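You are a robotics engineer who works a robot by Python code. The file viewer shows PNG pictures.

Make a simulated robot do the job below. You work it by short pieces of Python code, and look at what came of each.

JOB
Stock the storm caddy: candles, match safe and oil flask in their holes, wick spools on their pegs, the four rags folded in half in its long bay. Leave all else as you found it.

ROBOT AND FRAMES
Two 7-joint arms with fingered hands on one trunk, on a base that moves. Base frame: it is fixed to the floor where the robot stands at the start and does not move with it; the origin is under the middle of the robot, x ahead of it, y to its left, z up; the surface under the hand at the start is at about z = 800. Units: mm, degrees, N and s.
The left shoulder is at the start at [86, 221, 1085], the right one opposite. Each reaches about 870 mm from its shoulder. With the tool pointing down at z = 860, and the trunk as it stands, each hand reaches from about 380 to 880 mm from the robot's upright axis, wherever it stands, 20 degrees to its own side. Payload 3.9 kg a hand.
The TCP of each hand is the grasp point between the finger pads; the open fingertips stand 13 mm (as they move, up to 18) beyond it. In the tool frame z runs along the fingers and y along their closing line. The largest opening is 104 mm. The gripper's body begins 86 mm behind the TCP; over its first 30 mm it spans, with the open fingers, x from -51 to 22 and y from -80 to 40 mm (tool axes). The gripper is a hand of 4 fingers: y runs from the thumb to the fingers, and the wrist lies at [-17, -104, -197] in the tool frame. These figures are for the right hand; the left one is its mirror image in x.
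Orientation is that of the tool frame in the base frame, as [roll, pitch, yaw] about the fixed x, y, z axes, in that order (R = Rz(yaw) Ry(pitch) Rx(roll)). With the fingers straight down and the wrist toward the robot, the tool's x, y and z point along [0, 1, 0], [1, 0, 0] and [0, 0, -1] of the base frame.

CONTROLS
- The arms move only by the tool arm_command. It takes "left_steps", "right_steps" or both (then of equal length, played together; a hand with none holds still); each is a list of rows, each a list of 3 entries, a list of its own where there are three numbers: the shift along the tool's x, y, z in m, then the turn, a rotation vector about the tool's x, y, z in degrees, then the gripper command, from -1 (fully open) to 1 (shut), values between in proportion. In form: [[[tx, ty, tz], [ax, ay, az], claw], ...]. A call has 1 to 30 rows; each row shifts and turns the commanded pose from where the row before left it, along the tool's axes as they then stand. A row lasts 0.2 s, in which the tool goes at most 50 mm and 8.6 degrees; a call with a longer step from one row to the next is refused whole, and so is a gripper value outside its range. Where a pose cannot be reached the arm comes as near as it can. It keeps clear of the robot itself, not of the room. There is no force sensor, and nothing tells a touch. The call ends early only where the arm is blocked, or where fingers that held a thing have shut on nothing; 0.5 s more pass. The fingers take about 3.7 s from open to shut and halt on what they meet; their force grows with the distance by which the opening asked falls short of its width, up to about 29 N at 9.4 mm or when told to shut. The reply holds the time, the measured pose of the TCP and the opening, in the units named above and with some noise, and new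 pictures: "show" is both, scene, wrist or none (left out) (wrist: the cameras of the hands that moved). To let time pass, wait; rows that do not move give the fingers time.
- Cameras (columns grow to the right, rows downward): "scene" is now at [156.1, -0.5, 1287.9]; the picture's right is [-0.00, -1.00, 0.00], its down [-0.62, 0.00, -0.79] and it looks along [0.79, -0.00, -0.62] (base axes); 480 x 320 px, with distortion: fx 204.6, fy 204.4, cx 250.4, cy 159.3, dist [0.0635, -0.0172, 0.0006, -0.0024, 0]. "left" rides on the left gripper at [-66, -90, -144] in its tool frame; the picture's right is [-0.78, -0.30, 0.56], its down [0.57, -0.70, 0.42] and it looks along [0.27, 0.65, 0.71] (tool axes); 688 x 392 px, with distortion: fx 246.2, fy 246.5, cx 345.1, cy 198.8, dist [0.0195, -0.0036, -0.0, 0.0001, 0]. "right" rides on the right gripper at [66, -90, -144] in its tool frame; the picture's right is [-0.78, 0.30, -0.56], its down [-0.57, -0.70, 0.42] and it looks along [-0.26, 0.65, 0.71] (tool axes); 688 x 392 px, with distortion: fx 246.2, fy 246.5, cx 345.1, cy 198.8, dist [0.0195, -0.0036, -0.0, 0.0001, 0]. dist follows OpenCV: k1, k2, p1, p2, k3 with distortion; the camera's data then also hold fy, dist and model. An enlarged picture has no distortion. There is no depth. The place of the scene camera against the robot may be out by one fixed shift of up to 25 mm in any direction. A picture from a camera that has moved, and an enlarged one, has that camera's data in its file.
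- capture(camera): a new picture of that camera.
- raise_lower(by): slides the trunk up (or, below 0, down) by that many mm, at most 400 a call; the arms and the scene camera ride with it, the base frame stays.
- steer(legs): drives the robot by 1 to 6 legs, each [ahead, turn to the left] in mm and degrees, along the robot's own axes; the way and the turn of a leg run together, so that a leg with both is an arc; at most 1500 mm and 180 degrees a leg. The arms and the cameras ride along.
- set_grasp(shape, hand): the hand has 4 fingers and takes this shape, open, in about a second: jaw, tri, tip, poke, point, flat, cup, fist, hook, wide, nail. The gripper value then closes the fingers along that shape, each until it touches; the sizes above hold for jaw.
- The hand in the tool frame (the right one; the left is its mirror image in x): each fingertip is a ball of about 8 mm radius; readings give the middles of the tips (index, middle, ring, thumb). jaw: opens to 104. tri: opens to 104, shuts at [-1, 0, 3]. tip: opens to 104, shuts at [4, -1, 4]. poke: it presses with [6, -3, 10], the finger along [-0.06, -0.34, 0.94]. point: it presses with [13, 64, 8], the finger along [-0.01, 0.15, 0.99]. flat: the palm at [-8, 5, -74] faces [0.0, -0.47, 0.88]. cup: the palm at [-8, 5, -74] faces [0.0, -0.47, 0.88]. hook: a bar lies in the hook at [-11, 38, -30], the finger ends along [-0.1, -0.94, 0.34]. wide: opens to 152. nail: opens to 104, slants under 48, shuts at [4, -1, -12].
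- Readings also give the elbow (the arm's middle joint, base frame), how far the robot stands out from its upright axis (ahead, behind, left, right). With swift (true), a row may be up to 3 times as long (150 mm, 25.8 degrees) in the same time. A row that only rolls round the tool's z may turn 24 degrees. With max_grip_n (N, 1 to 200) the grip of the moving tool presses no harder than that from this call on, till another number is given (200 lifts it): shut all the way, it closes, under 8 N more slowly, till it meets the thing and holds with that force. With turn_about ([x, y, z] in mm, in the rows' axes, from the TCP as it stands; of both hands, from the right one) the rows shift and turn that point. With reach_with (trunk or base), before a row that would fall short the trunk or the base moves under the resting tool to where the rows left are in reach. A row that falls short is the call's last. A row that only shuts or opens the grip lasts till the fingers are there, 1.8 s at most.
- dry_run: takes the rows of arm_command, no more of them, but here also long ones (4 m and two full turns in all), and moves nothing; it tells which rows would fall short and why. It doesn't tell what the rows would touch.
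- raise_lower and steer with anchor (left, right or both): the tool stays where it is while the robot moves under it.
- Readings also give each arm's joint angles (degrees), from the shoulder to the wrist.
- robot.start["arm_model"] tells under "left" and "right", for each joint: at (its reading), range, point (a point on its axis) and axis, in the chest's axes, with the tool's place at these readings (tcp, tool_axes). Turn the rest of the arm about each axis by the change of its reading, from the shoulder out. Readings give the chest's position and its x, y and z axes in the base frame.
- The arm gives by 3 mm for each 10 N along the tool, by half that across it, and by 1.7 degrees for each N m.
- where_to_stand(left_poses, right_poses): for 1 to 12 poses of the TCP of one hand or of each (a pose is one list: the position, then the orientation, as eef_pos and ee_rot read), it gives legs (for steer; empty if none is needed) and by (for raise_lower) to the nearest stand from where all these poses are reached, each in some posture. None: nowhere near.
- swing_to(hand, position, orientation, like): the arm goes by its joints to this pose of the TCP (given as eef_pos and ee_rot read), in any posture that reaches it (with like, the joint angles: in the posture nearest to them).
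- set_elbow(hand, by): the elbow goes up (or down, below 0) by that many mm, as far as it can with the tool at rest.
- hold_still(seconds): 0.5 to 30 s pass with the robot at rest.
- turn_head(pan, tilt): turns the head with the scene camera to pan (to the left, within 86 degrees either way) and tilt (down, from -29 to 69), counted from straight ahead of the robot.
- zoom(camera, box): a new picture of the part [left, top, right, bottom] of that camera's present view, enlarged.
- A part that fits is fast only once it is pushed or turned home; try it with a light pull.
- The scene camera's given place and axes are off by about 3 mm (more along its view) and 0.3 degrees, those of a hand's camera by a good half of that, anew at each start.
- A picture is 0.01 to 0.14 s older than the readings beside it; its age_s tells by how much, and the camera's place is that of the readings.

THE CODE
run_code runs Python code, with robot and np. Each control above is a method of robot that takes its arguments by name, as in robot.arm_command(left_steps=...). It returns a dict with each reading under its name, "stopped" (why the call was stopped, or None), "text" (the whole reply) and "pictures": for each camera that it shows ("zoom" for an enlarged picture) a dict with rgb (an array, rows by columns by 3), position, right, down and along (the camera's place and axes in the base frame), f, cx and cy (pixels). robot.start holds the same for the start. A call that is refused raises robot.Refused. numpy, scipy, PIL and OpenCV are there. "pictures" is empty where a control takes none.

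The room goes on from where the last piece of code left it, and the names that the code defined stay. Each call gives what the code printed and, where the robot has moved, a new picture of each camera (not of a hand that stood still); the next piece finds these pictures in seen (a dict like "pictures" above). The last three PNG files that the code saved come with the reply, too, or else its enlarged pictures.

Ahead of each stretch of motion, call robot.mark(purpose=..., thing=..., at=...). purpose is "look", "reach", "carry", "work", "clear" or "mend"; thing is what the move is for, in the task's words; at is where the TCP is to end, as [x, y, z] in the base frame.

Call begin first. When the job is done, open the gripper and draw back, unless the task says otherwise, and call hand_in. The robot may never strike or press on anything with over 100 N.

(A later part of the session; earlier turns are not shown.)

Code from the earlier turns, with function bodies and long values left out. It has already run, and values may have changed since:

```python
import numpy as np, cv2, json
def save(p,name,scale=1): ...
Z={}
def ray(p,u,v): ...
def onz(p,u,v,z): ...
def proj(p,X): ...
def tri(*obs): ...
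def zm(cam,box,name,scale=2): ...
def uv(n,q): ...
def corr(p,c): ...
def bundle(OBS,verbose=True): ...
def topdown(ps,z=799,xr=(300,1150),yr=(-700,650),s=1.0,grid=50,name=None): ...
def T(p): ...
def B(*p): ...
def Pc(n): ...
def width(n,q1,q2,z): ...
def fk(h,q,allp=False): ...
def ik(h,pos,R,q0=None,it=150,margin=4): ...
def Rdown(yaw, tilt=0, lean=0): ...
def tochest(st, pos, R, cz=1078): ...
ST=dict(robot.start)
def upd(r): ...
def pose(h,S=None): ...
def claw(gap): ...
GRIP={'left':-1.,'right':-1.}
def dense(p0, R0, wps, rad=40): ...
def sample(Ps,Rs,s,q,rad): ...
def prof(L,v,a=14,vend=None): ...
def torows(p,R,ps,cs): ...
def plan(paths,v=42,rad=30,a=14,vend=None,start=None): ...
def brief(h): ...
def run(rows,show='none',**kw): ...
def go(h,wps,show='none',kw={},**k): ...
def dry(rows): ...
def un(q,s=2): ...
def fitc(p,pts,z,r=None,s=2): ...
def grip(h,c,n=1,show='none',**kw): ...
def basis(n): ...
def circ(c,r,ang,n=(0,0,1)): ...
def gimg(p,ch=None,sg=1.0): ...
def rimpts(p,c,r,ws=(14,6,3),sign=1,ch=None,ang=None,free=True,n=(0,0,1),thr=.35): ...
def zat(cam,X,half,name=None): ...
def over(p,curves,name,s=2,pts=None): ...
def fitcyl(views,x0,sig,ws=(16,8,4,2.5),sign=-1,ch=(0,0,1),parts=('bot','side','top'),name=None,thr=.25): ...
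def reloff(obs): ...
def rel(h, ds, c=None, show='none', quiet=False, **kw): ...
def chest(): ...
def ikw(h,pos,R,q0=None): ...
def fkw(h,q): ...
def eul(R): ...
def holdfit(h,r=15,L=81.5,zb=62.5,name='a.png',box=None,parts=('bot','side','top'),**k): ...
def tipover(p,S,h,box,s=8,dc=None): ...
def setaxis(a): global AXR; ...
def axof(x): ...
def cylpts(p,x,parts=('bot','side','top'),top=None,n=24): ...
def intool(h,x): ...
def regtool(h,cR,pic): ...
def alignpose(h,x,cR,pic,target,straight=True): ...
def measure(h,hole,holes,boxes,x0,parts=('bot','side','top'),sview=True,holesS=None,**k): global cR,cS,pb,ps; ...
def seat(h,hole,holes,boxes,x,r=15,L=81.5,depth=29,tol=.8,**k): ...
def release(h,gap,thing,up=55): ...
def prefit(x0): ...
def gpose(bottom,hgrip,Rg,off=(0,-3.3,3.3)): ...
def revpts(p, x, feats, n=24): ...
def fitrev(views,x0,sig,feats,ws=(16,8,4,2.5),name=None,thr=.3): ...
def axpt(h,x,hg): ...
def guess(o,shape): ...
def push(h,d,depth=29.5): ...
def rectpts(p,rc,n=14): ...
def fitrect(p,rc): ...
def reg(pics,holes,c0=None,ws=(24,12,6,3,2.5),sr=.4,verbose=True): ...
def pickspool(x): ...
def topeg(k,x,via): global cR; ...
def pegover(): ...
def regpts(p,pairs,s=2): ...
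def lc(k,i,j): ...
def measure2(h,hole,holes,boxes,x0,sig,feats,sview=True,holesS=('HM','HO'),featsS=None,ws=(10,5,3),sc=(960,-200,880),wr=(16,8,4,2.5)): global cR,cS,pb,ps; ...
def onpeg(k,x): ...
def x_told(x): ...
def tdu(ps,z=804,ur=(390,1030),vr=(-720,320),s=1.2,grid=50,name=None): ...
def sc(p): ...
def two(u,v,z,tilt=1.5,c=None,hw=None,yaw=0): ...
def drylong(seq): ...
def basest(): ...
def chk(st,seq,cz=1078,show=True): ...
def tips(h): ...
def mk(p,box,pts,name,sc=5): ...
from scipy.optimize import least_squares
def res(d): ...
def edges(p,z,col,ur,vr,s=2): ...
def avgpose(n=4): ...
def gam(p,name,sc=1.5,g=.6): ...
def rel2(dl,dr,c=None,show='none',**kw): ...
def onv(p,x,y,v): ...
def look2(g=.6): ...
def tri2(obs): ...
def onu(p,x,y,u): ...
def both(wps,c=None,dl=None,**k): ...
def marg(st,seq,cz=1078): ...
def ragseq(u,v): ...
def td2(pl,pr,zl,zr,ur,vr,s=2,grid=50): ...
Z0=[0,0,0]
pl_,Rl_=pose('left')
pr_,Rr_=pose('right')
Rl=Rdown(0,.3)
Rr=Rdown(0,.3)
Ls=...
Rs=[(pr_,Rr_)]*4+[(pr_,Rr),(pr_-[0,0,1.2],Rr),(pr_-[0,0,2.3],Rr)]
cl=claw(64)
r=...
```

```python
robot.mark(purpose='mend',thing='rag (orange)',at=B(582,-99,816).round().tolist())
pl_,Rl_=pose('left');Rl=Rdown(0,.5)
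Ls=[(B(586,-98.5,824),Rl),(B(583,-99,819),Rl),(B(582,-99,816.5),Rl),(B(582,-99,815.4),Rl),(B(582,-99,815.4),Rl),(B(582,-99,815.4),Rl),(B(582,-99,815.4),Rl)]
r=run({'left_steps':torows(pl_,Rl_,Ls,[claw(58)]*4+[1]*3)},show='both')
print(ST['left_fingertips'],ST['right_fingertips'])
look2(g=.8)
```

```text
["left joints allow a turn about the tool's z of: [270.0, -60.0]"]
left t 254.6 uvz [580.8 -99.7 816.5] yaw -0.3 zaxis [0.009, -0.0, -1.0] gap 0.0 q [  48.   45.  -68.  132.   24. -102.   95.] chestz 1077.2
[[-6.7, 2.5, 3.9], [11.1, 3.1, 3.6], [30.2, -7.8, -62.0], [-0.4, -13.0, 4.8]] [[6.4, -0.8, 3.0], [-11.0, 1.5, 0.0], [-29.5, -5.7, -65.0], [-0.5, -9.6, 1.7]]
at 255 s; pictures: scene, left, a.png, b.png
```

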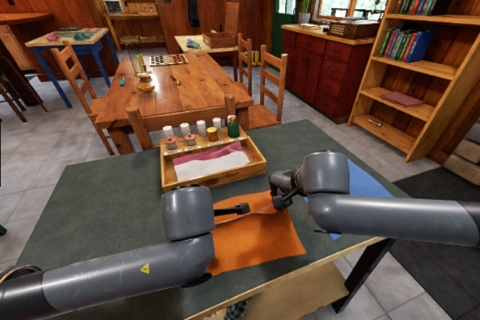

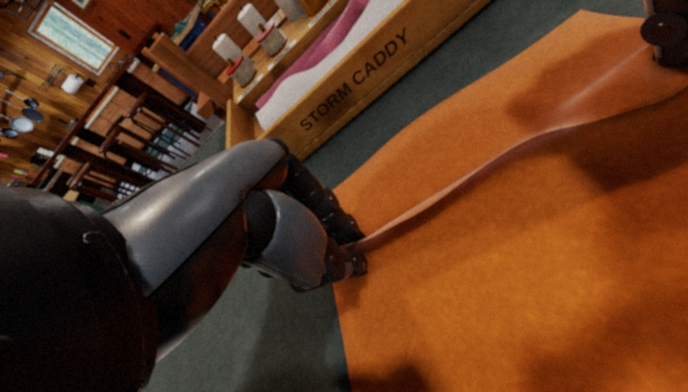

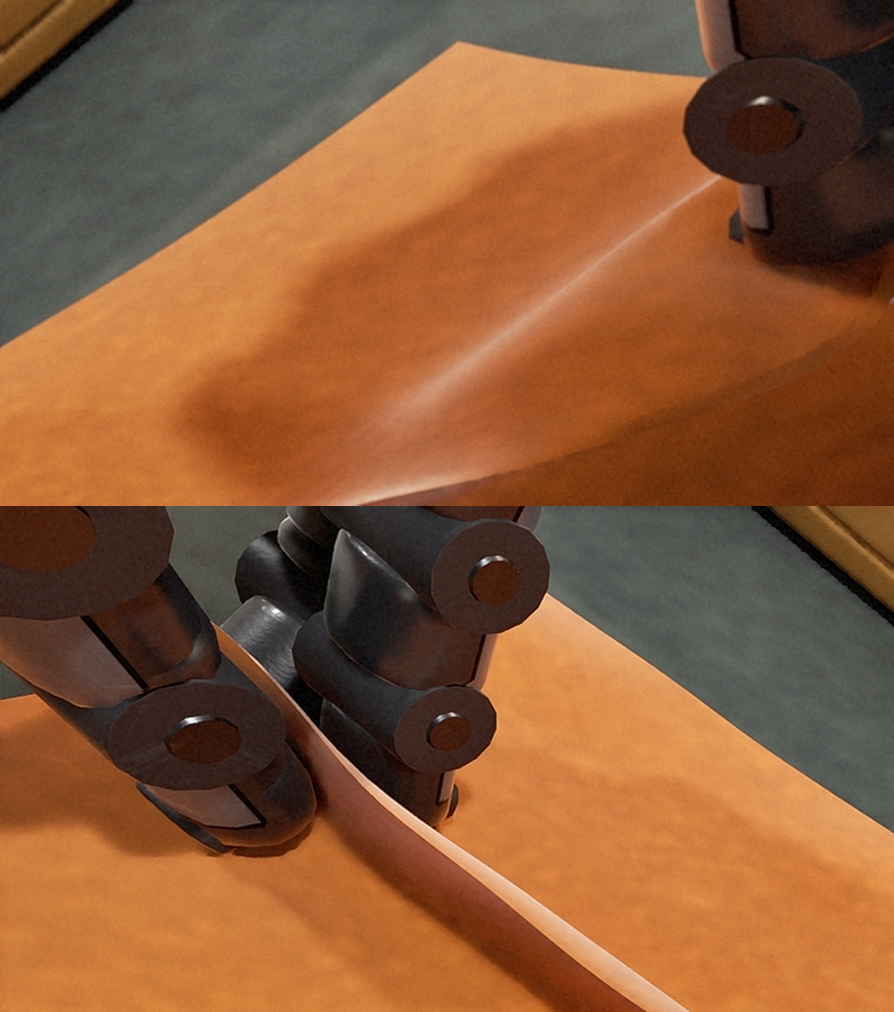

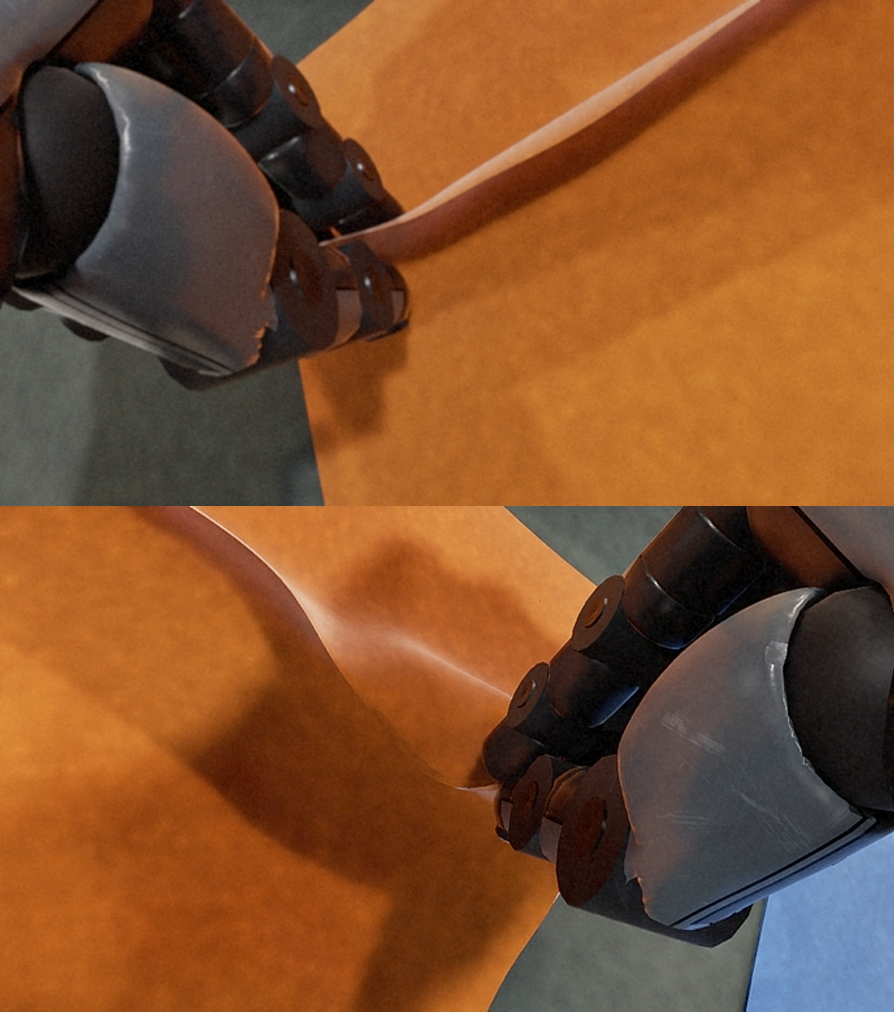

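```python
robot.mark(purpose='carry',thing='rag (orange)',at=B(610,-298,975).round().tolist())
rows=plan({'right':[(B(568,-301,860),Rdown(0,0)),(B(582,-300,925),Rdown(0,0)),(B(610,-297,978),Rdown(0,0))],
           'left':[(B(580,-99.5,860),Rdown(0,0)),(B(589,-98.5,929),Rdown(0,0)),(B(616,-95.5,982),Rdown(0,0))]},v=24,a=5,vend=9)
dry(rows)
r=run(rows,show='both')
print(ST['left_fingertips'],ST['right_fingertips'])
z=zat('scene',B(610,-197,900),100,'zs')
save(r['pictures']['left'],'l.png',1.6);save(r['pictures']['right'],'r.png',1.6)
```

```text
11 rows: every row is in reach
left fingertips at the last pose, as now bent (base frame): [[623.0, 73.0, 977.0], [618.0, 90.0, 977.0], [603.0, 106.0, 1043.0], [606.0, 75.0, 977.0]]
right fingertips at the last pose, as now bent (base frame): [[665.0, -111.0, 976.0], [672.0, -128.0, 979.0], [671.0, -148.0, 1044.0], [659.0, -121.0, 978.0]]
["left joints allow a turn about the tool's z of: [250.0, -120.0]", "right joints allow a turn about the tool's z of: [40.0, -220.0]"]
right t 257.2 uvz [ 610.2 -296.7  978.7] yaw -0.2 zaxis [0.004, 0.003, -1.0] gap 0.0 q [ 58.  75. -43. 132.  65. -79.  60.] chestz 1078.0
left t 257.2 uvz [616.6 -94.4 980.8] yaw 0.3 zaxis [0.007, 0.0, -1.0] gap 0.0 q [  74.   55.  -58.  132.   58. -104.   95.] chestz 1078.0
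[[-6.7, 2.5, 3.9], [11.1, 3.1, 3.6], [30.8, -5.8, -65.0], [-0.4, -13.0, 4.8]] [[6.4, -0.8, 3.0], [-11.0, 1.5, 0.0], [-29.5, -5.7, -65.0], [-0.5, -9.6, 1.7]]
at 258 s; pictures: scene, right, left, zs.png, l.png, r.png
```

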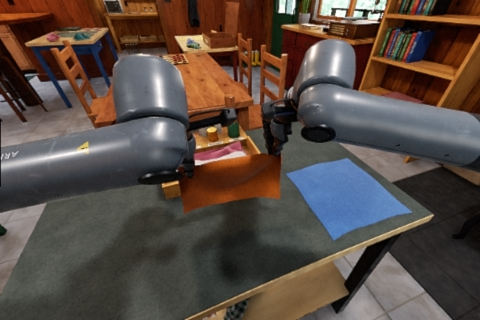

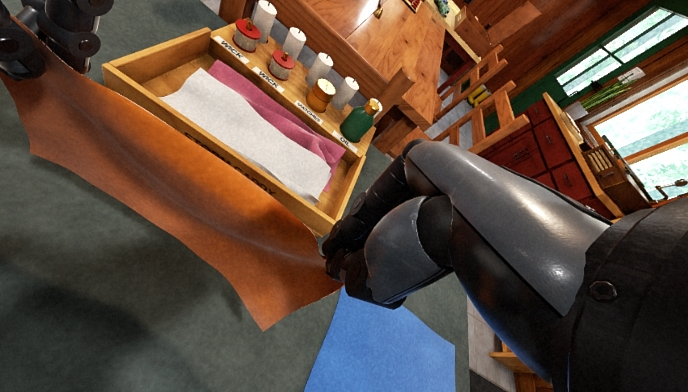

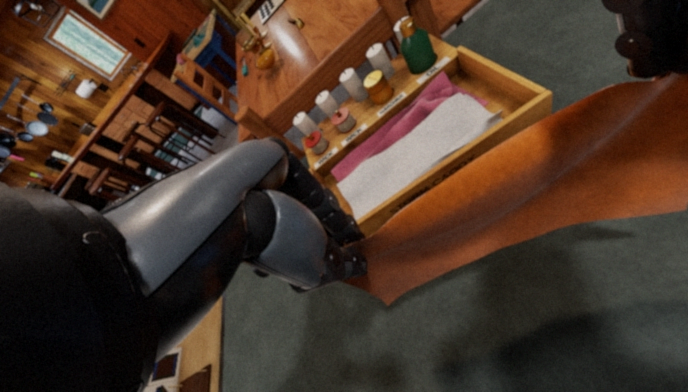

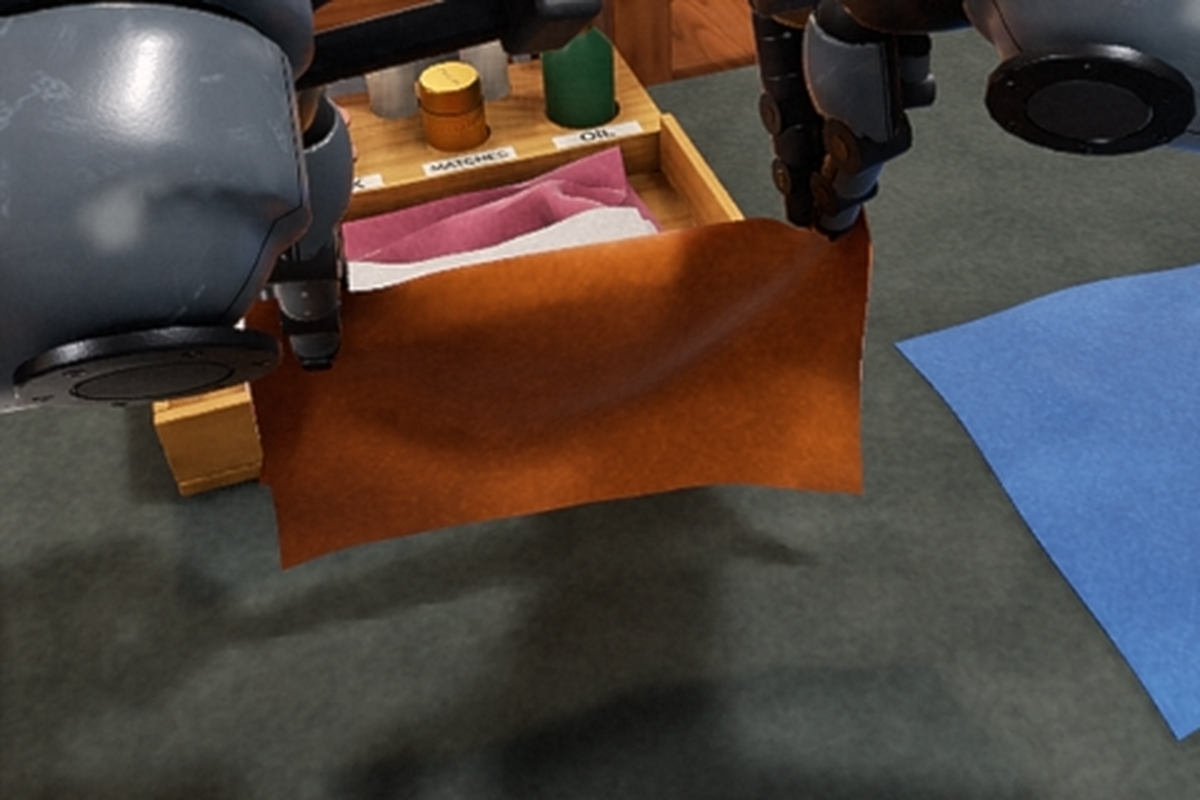

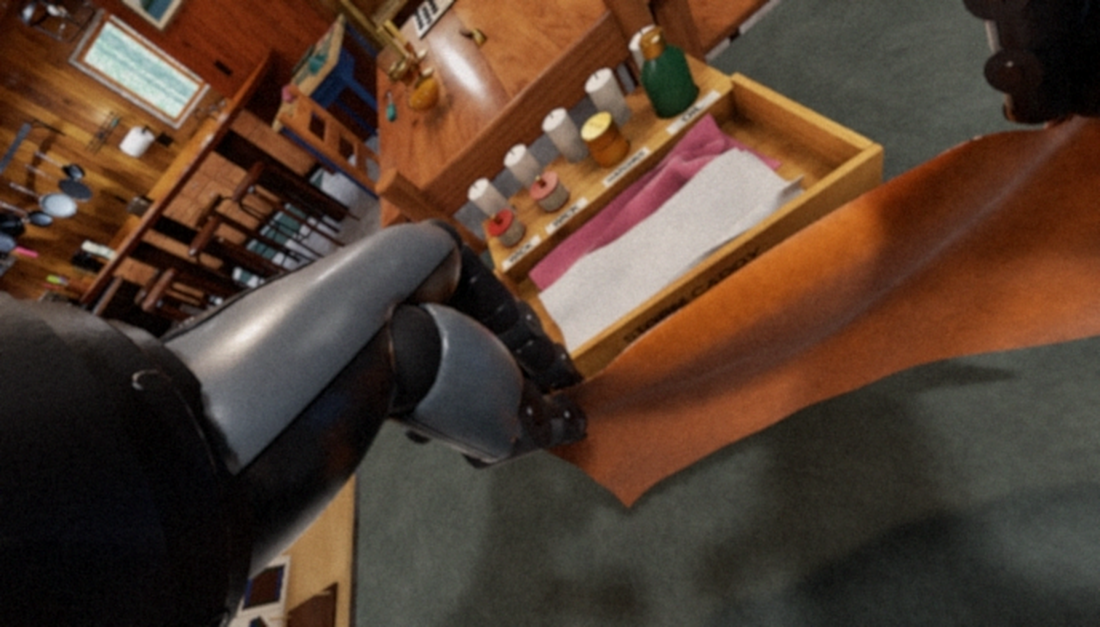

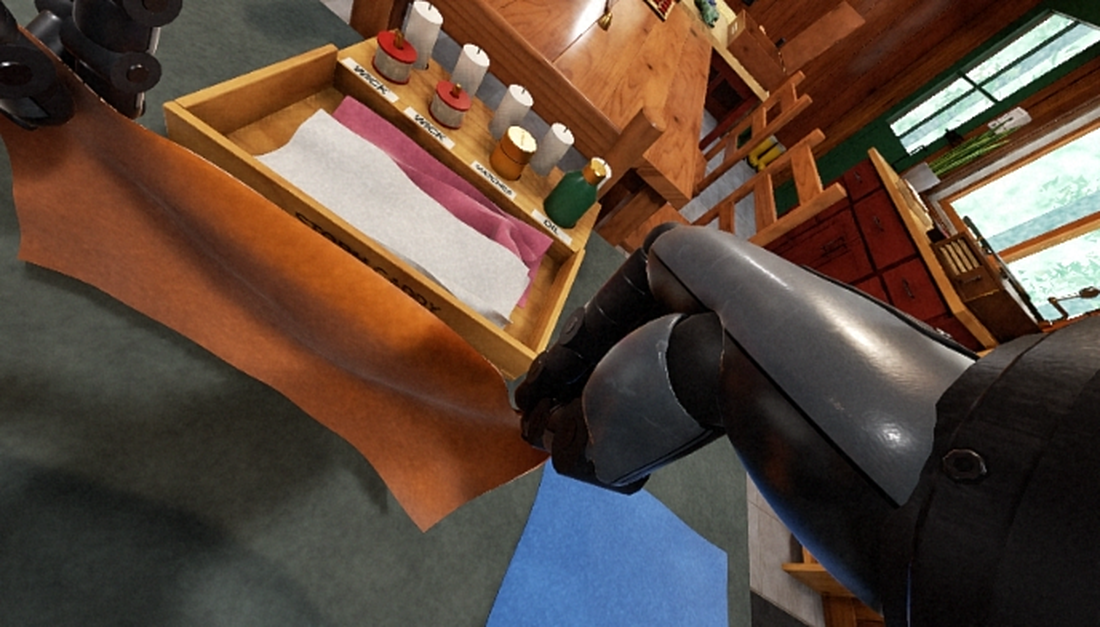

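```python
PRh=r['pictures']['right'];PLh=dict(r['pictures']['left']);PLh['position']=np.array(PLh['position'])-B(6,7,3.7)
print('near left',tri2([(PLh,629/1.6,508/1.6),(PRh,20/1.6,260/1.6)]))
# re-register the scene camera at the new heading on points that the hand cameras fix
zs0=Z['zs']
pts=[];obs=[]
for a,b,c in[((700,0),None,None)][:0]: pass
known=[(B(878.4,-301,838.9),(621,148)),(B(683,-647,799.5)*0+T(B(0,0,0)),None)][:1]
X1=np.array(tri2([(PLh,629/1.6,508/1.6),(PRh,20/1.6,260/1.6)])[0])
pR,RR=pose('right');pL,RL=pose('left')
known+=[(B(*X1),(282,569)),(B(*T(onz(PRh,165/1.6,103/1.6,860))),(153,405))]
def rs(c): 
    q=corr(zs0,np.r_[c,0,0,0]);return np.concatenate([proj(q,X)[0]-np.array(o)/2.5 for X,o in known]+[c*.05])
s=least_squares(rs,[0,0,0]);print(T(s.x),s.fun.round(1));CS3=np.r_[s.x,0,0,0];zs=corr(zs0,CS3)
print('near right',tri2([(zs,862/2.5,494/2.5),(PRh,425/1.6,532/1.6)]))
for nm,x,y in[('far left',262,484),('thumb l',317,368),('thumb r',835,239),('near mid',560,505),('top mid',560,250)]:
    print(nm,[onu(zs,x/2.5,y/2.5,u).round() for u in(595,610,625,640)])
z=zat('scene',B(610,-75,900),32,'zs2');z=zat('scene',B(610,-320,900),40,'zs3')
```

```text
near left (array([591.2, -64.4, 850.7]), [1.3, 1.3])
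[-15.9  -6.8   1.1] [-5.  -3.  -0.2  5.4  4.  -3.9 -0.7 -0.5  0.1]
near right (array([ 567.1, -319.4,  825.3]), [2.8, 2.8])
far left [array([595., -68., 906.]), array([610., -67., 890.]), array([625., -65., 875.]), array([640., -64., 860.])]
thumb l [array([595., -98., 957.]), array([610., -98., 944.]), array([625., -98., 931.]), array([640., -98., 918.])]
thumb r [array([ 595., -311.,  959.]), array([ 610., -320.,  946.]), array([ 625., -328.,  932.]), array([ 640., -337.,  919.])]
near mid [array([ 595., -185.,  844.]), array([ 610., -188.,  827.]), array([ 625., -191.,  809.]), array([ 640., -195.,  791.])]
top mid [array([ 595., -194.,  986.]), array([ 610., -197.,  974.]), array([ 625., -201.,  962.]), array([ 640., -205.,  950.])]
at 259 s; pictures: zs2.png, zs3.png
```

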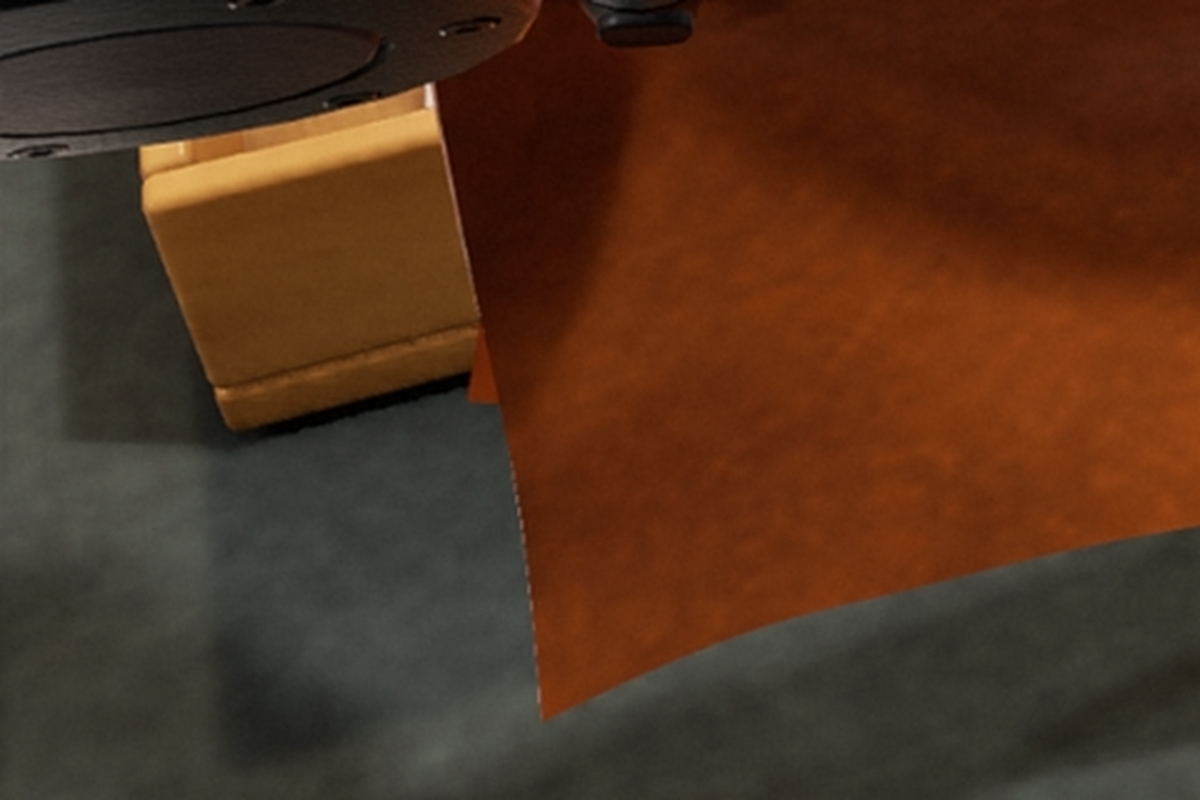

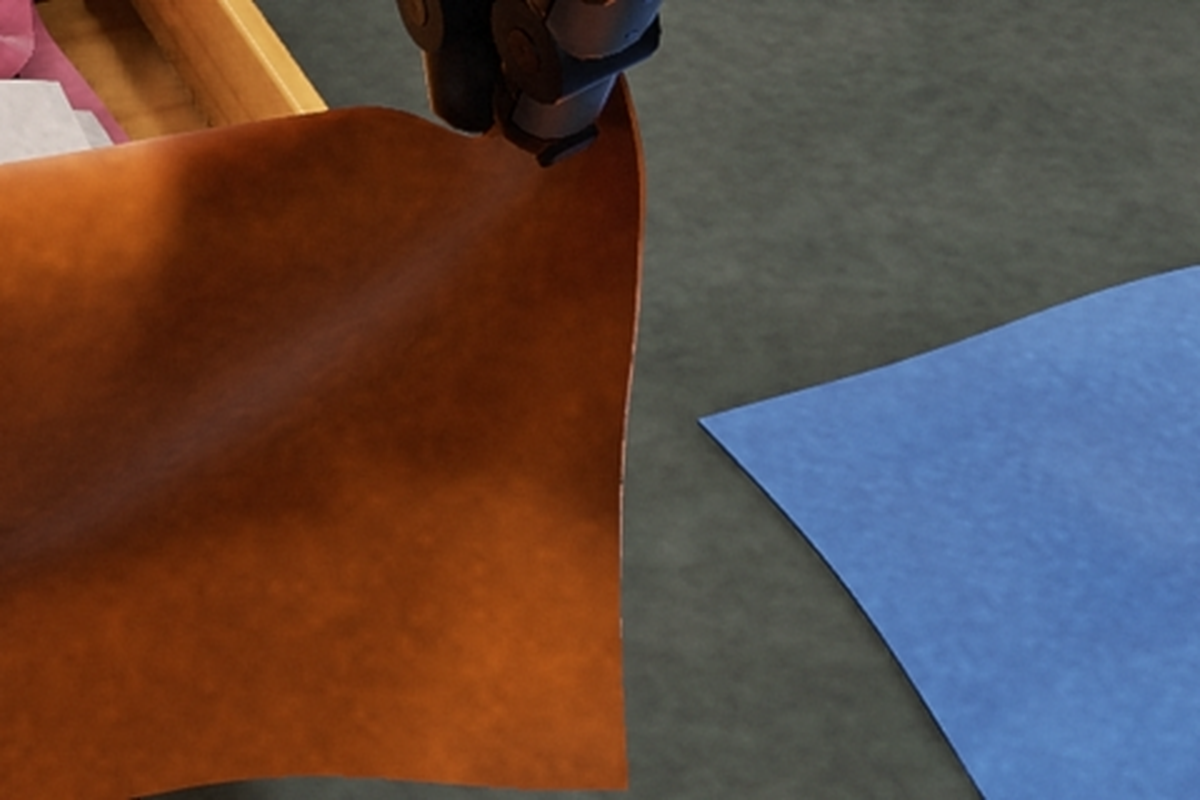

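```python
known=[(pR+RR@np.array([-.5,-13,11.]),(835,239)),(pL+RL@np.array([-.4,-16,13.5])-B(6,7,3.7),(317,368)),(B(591.2,-64.4,850.7),(282,569)),(B(713,-19,799),(181,495)),
       (B(878.4,-301,838.9),(621,148)),(B(690,-398,799.5),(896,343)),(B(436,-391,799.5),(1178,740))]
def rs(c): 
    q=corr(zs0,c);return np.concatenate([proj(q,X)[0]-np.array(o)/2.5 for X,o in known]+[c[:3]*.02,c[3:]*.7])
s=least_squares(rs,np.zeros(6));print(T(s.x[:3]),s.x[3:],s.fun.round(1));CS3=s.x;zs=corr(zs0,CS3)
print('near right',tri2([(zs,862/2.5,494/2.5),(PRh,425/1.6,532/1.6)]))
for nm,x,y in[('far left',262,484),('near mid',560,505),('top mid',560,250),('apex r',862,205)]:
    print(nm,[onu(zs,x/2.5,y/2.5,u).round() for u in(580,595,610,625,640)])
```

```text
[ -4.1 -11.1  -8.5] [-0.2 -0.2  1.1] [-4.2 -2.5  4.  -4.4 -0.2  9.1  0.3 -2.2  1.7 -2.   0.   0.2 -1.5  1.4
 -0.  -0.2 -0.2 -0.2 -0.2  0.8]
near right (array([ 565.4, -311.3,  841.9]), [0.5, 0.5])
far left [array([580., -70., 924.]), array([595., -69., 909.]), array([610., -67., 894.]), array([625., -65., 879.]), array([640., -64., 863.])]
near mid [array([ 580., -178.,  871.]), array([ 595., -181.,  853.]), array([ 610., -184.,  835.]), array([ 625., -187.,  818.]), array([ 640., -190.,  800.])]
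top mid [array([ 580., -186., 1000.]), array([ 595., -189.,  989.]), array([ 610., -193.,  977.]), array([ 625., -196.,  965.]), array([ 640., -199.,  953.])]
apex r [array([ 580., -303.,  991.]), array([ 595., -311.,  979.]), array([ 610., -320.,  967.]), array([ 625., -329.,  955.]), array([ 640., -337.,  943.])]
at 259 s; pictures: none, as the robot has not moved
```

```python
PRh=robot.capture(camera='right')['pictures']['right'];PLh0=robot.capture(camera='left')['pictures']['left']
zs0=zat('scene',B(610,-197,900),100,'zs')
save(PLh0,'l.png',1.6);save(PRh,'r.png',1.6)
```

```text
at 259 s; pictures: zs.png, l.png, r.png
```

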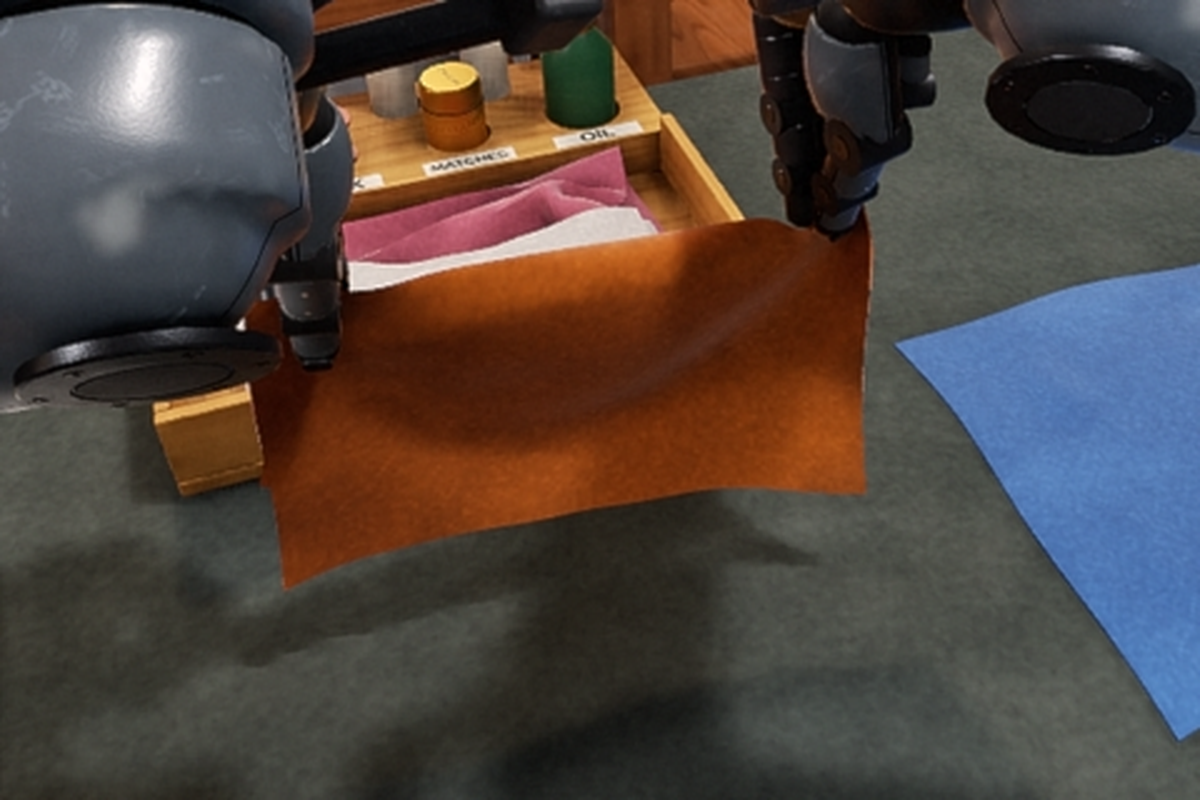

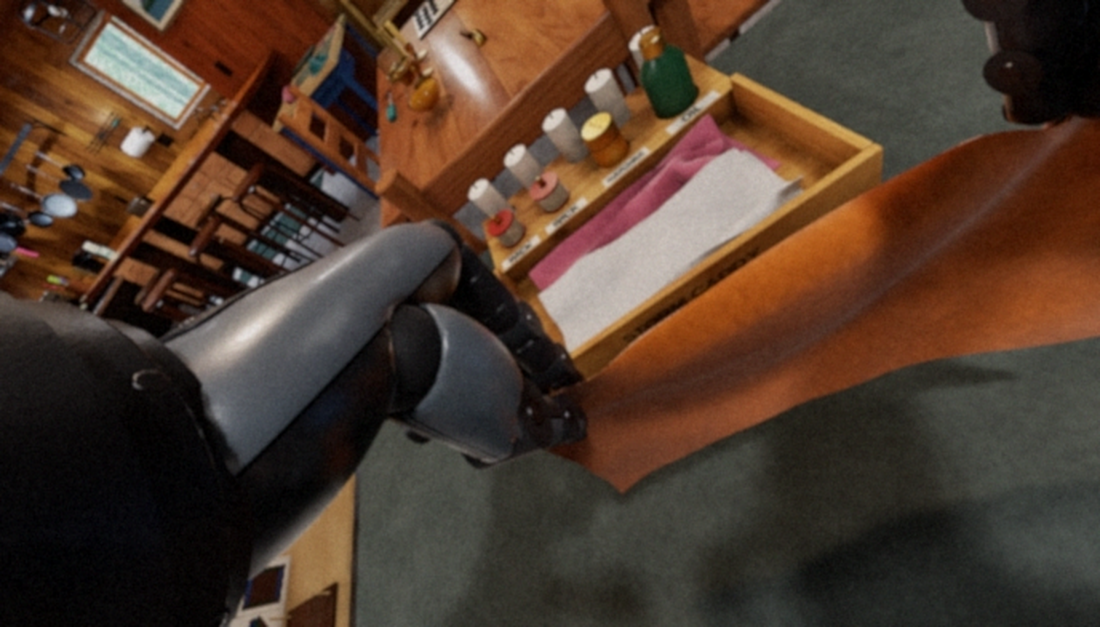

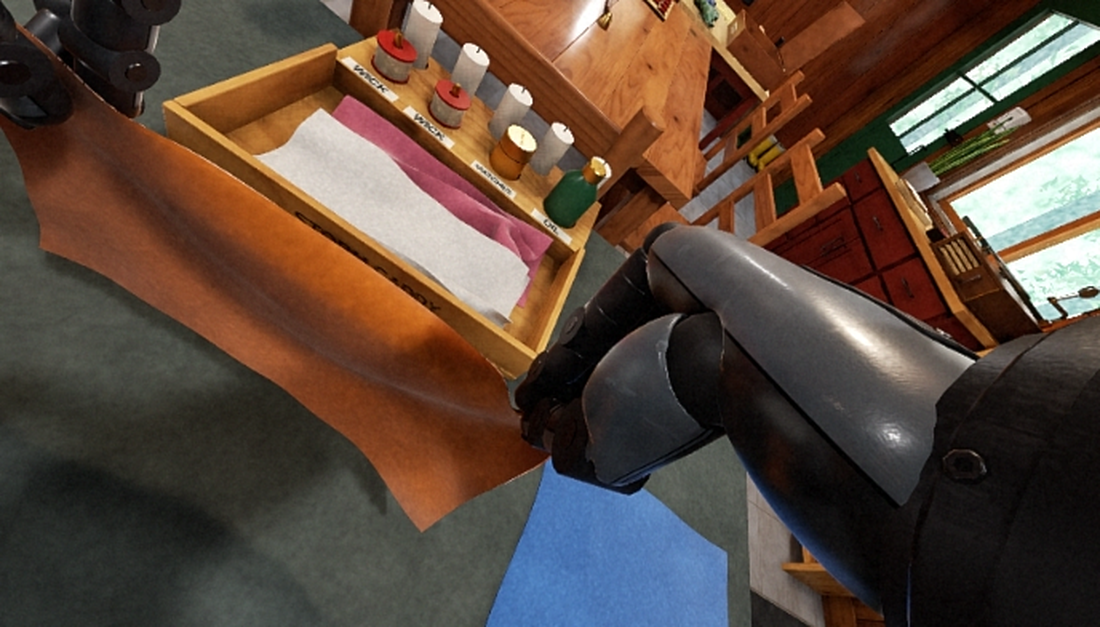

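```python
PLh=dict(PLh0);PLh['position']=np.array(PLh['position'])-B(6,7,3.7)
X1=tri2([(PLh,622/1.6,494/1.6),(PRh,41/1.6,250/1.6)]);print('near left',X1)
known[2]=(B(*X1[0]),(285,590))
s=least_squares(rs,np.zeros(6));print(T(s.x[:3]),s.x[3:],s.fun.round(1));CS3=s.x;zs=corr(zs0,CS3)
print('near right',tri2([(zs,865/2.5,494/2.5),(PRh,421/1.6,533/1.6)]))
for nm,x,y in[('far left',262,486),('near mid',560,515),('top mid',560,250),('apex r',862,205)]:
    print(nm,[onu(zs,x/2.5,y/2.5,u).round() for u in(580,595,610,625,640)])
# lower edge of the near half by the two hand cameras
for x,y in[(170,325),(300,400),(355,447)]:
    o,d=ray(PRh,x/1.6,y/1.6)
    cand=[o+d*t for t in np.arange(150,400,2.)]
    E=np.array([(285,590),(350,565),(450,535),(560,514),(660,496),(720,489),(790,491),(865,494)])/2.5
    e=[abs(np.interp(proj(zs,X)[0][0],E[:,0],E[:,1])-proj(zs,X)[0][1]) for X in cand]
    print(T(cand[int(np.argmin(e))]).round())
```

```text
near left (array([602.2, -61.3, 843.9]), [0.8, 0.8])
[  0.8 -10.2  -5.3] [0.1 0.1 0.6] [-3.7 -1.1  4.6 -0.4 -3.1  0.9  0.6  0.9  0.7 -1.9  0.1 -0.1  0.5  1.2
  0.1 -0.2 -0.1  0.   0.1  0.4]
near right (array([ 562.8, -308.7,  846.9]), [0.2, 0.2])
far left [array([580., -70., 929.]), array([595., -69., 914.]), array([610., -67., 898.]), array([625., -65., 883.]), array([640., -64., 867.])]
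near mid [array([ 580., -177.,  869.]), array([ 595., -180.,  851.]), array([ 610., -183.,  833.]), array([ 625., -186.,  815.]), array([ 640., -189.,  796.])]
top mid [array([ 580., -185., 1004.]), array([ 595., -189.,  992.]), array([ 610., -192.,  980.]), array([ 625., -196.,  968.]), array([ 640., -199.,  956.])]
apex r [array([ 580., -302.,  993.]), array([ 595., -311.,  981.]), array([ 610., -319.,  969.]), array([ 625., -328.,  956.]), array([ 640., -337.,  944.])]
[ 597. -131.  856.]
[ 597. -204.  845.]
[ 588. -247.  848.]
at 259 s; pictures: none, as the robot has not moved
```

```python
robot.mark(purpose='carry',thing='rag (orange)',at=B(880,-283,988).round().tolist())
OFFL=np.array([4.,7.,5.])
def lr(wr,wl,c=None,**k):
    return plan({'right':[(B(*w[:3]),Rdown(0,w[3]),c) for w in wr],'left':[(B(*(np.array(w[:3])+OFFL)),Rdown(0,w[3]),c) for w in wl]},**k)
rows=lr([(665,-292,1008,3),(850,-284,1006,12),(880,-283,988,14)],[(665,-97,1008,3),(840,-89,1006,11),(864,-89,988,12)],v=30,a=7,vend=4)
dry(rows)
r=run(rows,show='none')
```

```text
15 rows: every row is in reach
left fingertips at the last pose, as now bent (base frame): [[863.0, 153.0, 989.0], [858.0, 171.0, 989.0], [831.0, 183.0, 1055.0], [846.0, 156.0, 985.0]]
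right fingertips at the last pose, as now bent (base frame): [[922.0, -23.0, 985.0], [928.0, -40.0, 989.0], [912.0, -64.0, 1050.0], [915.0, -33.0, 985.0]]
["left joints allow a turn about the tool's z of: [100.0, -40.0]", "right joints allow a turn about the tool's z of: [30.0, -50.0]"]
right t 262.2 uvz [ 879.7 -283.7  988.3] yaw -0.1 zaxis [0.242, -0.006, -0.97] gap 0.0 q [ 77.  38. -57.  71.  49. -58.  42.] chestz 1078.7
left t 262.2 uvz [868.2 -82.6 991.7] yaw -0.3 zaxis [0.206, -0.001, -0.979] gap 0.0 q [ 79.  45. -65.  86.  43. -75.  70.] chestz 1078.7
at 262 s; pictures: scene, right, left
```

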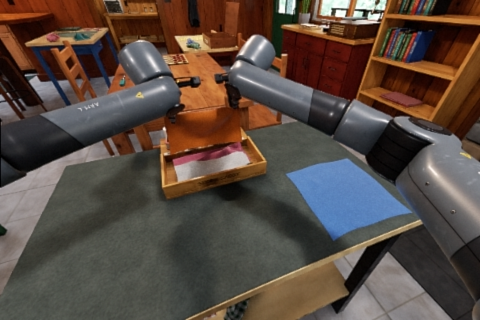

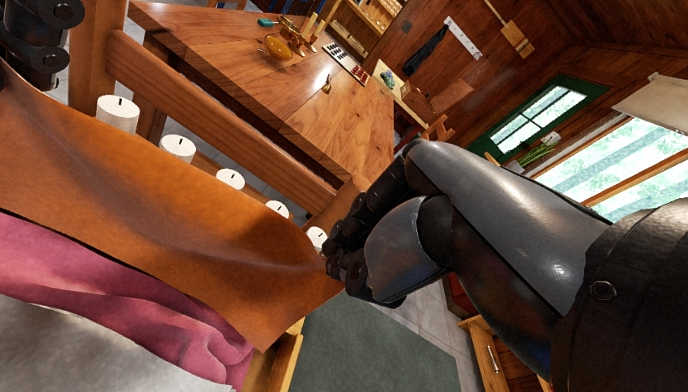

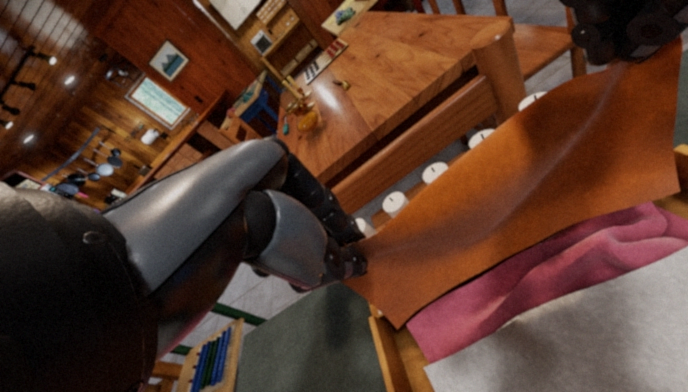

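```python
def shots(X,half=75):
    global PRh,PLh,zs
    PRh=robot.capture(camera='right')['pictures']['right'];PLh0=robot.capture(camera='left')['pictures']['left']
    PLh=dict(PLh0);PLh['position']=np.array(PLh['position'])-B(*OFFL)
    zs=corr(zat('scene',X,half,'zs'),CS3)
    save(PLh0,'l.png',1.6);save(PRh,'r.png',1.6)
shots(B(850,-185,900),65)
```

```text
at 263 s; pictures: zs.png, l.png, r.png
```

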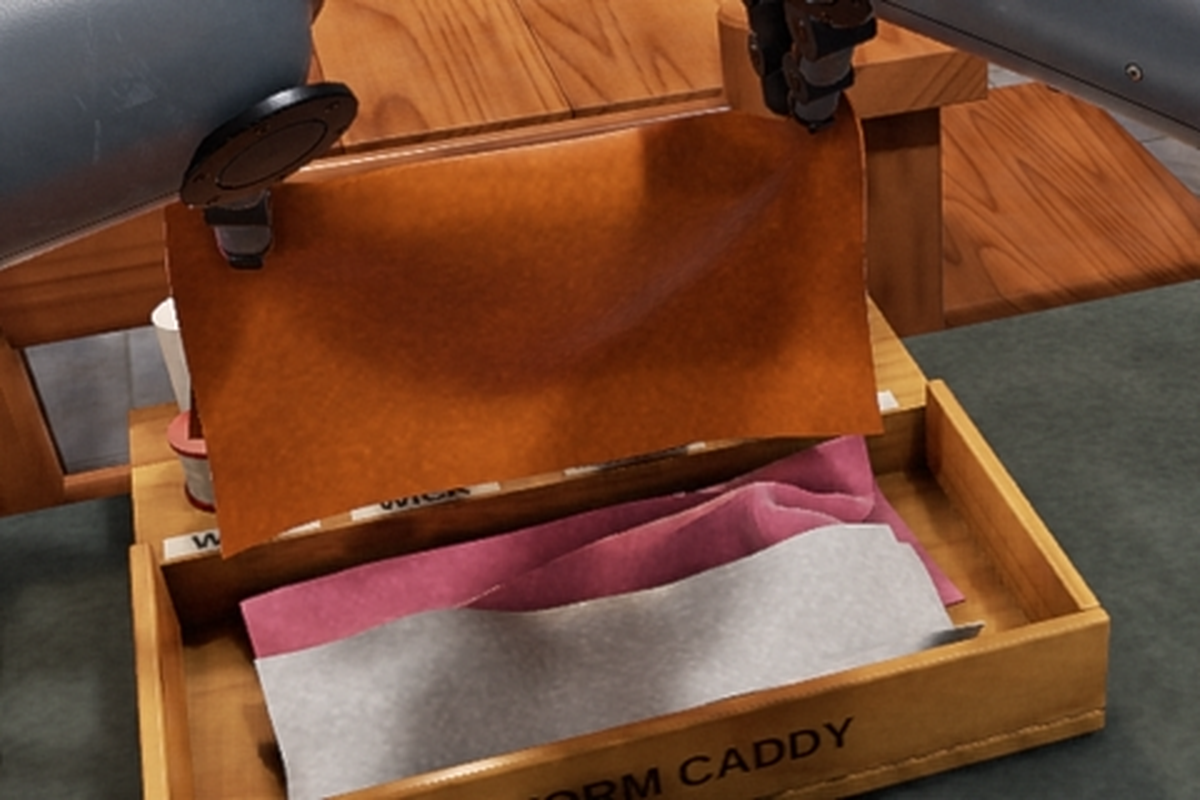

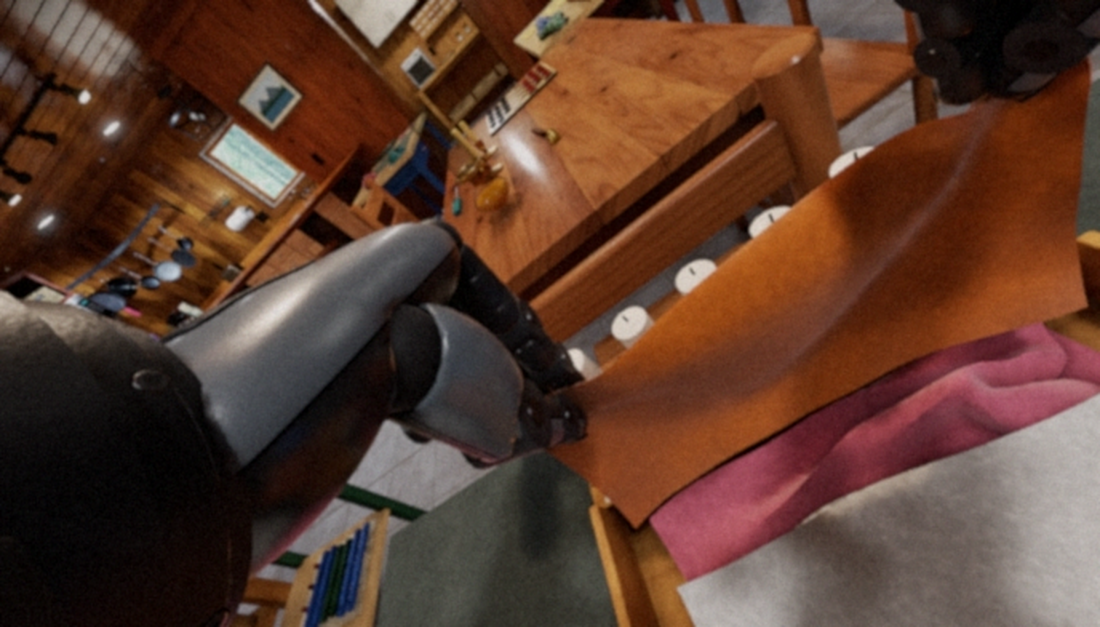

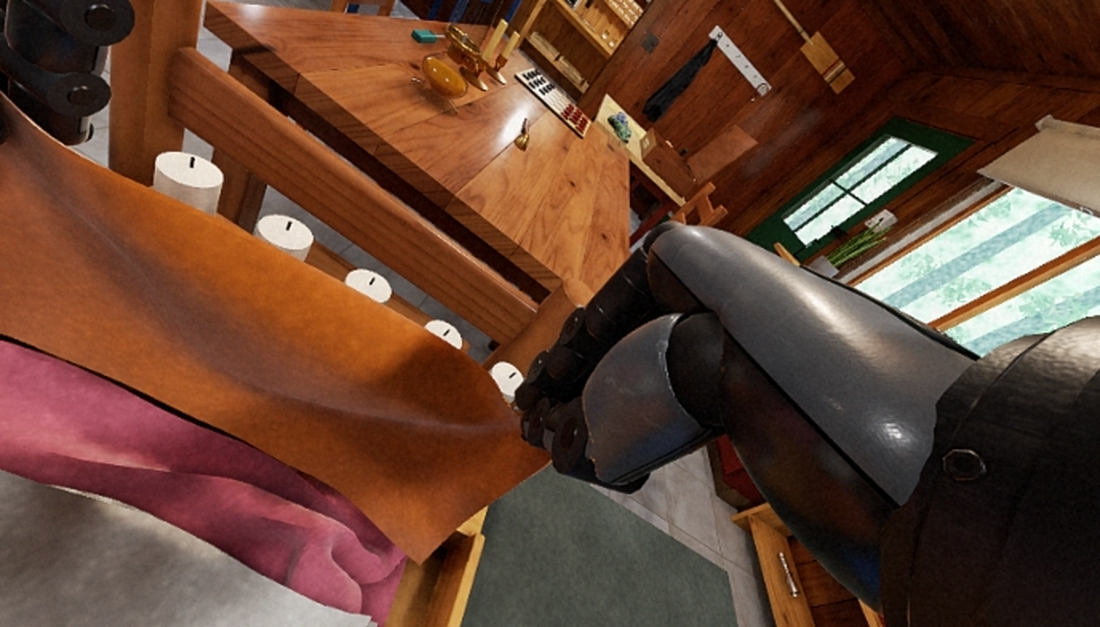

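```python
print('near right',tri2([(zs,882/2.5,432/2.5),(PRh,420/1.6,565/1.6)]),tri2([(PLh,1086/1.6,306/1.6),(PRh,420/1.6,565/1.6)]))
print('near left',tri2([(zs,224/2.5,558/2.5),(PLh,636/1.6,529/1.6)]))
print('far left',[onu(zs,191/2.5,437/2.5,u).round() for u in(865,880,895)])
print('white tl',tri2([(zs,255/2.5,659/2.5),(PLh,678/1.6,587/1.6)]),'pink fold l',tri2([(zs,241/2.5,602/2.5),(PLh,649/1.6,520/1.6)]))
```

```text
near right (array([ 847.8, -299.1,  855.8]), [2.1, 2.1]) (array([ 849.7, -300.4,  857.4]), [2.4, 2.4])
near left (array([858.3, -50.1, 851.9]), [0.2, 0.2])
far left [array([865., -51., 900.]), array([880., -49., 891.]), array([895., -48., 882.])]
white tl (array([827.8, -53.6, 827.1]), [0.4, 0.4]) pink fold l (array([872.9, -49.7, 820.9]), [0.5, 0.5])
at 263 s; pictures: none, as the robot has not moved
```

```python
robot.mark(purpose='carry',thing='rag (orange)',at=B(842,-283,943).round().tolist())
rows=lr([(887,-283,970,15),(865,-283,956,15),(842,-283,943,14)],[(872,-89,972,12),(850,-89,958,12),(826,-89,945,10)],v=13,a=6,vend=5,rad=5)
r=run(rows,show='none')
```

```text
["left joints allow a turn about the tool's z of: [120.0, -40.0]", "right joints allow a turn about the tool's z of: [30.0, -70.0]"]
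right t 264.8 uvz [ 842.1 -282.4  942.9] yaw 0.1 zaxis [0.245, 0.006, -0.969] gap 0.0 q [ 69.  44. -58.  85.  43. -58.  50.] chestz 1078.0
left t 264.8 uvz [830.2 -82.  950.3] yaw 0.3 zaxis [0.172, -0.005, -0.985] gap 0.0 q [ 75.  48. -66.  95.  41. -78.  76.] chestz 1078.0
at 265 s; pictures: scene, right, left
```

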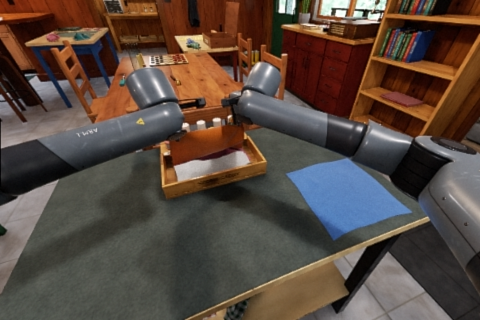

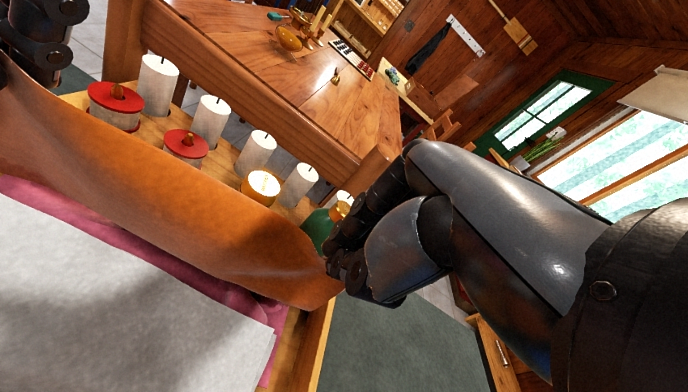

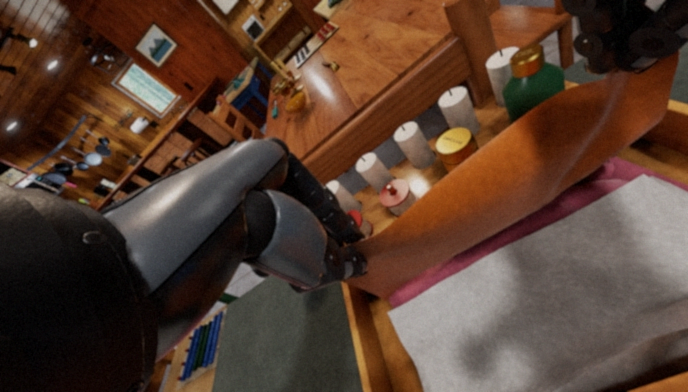

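```python
shots(B(840,-185,880),65)
```

```text
at 265 s; pictures: zs.png, l.png, r.png
```

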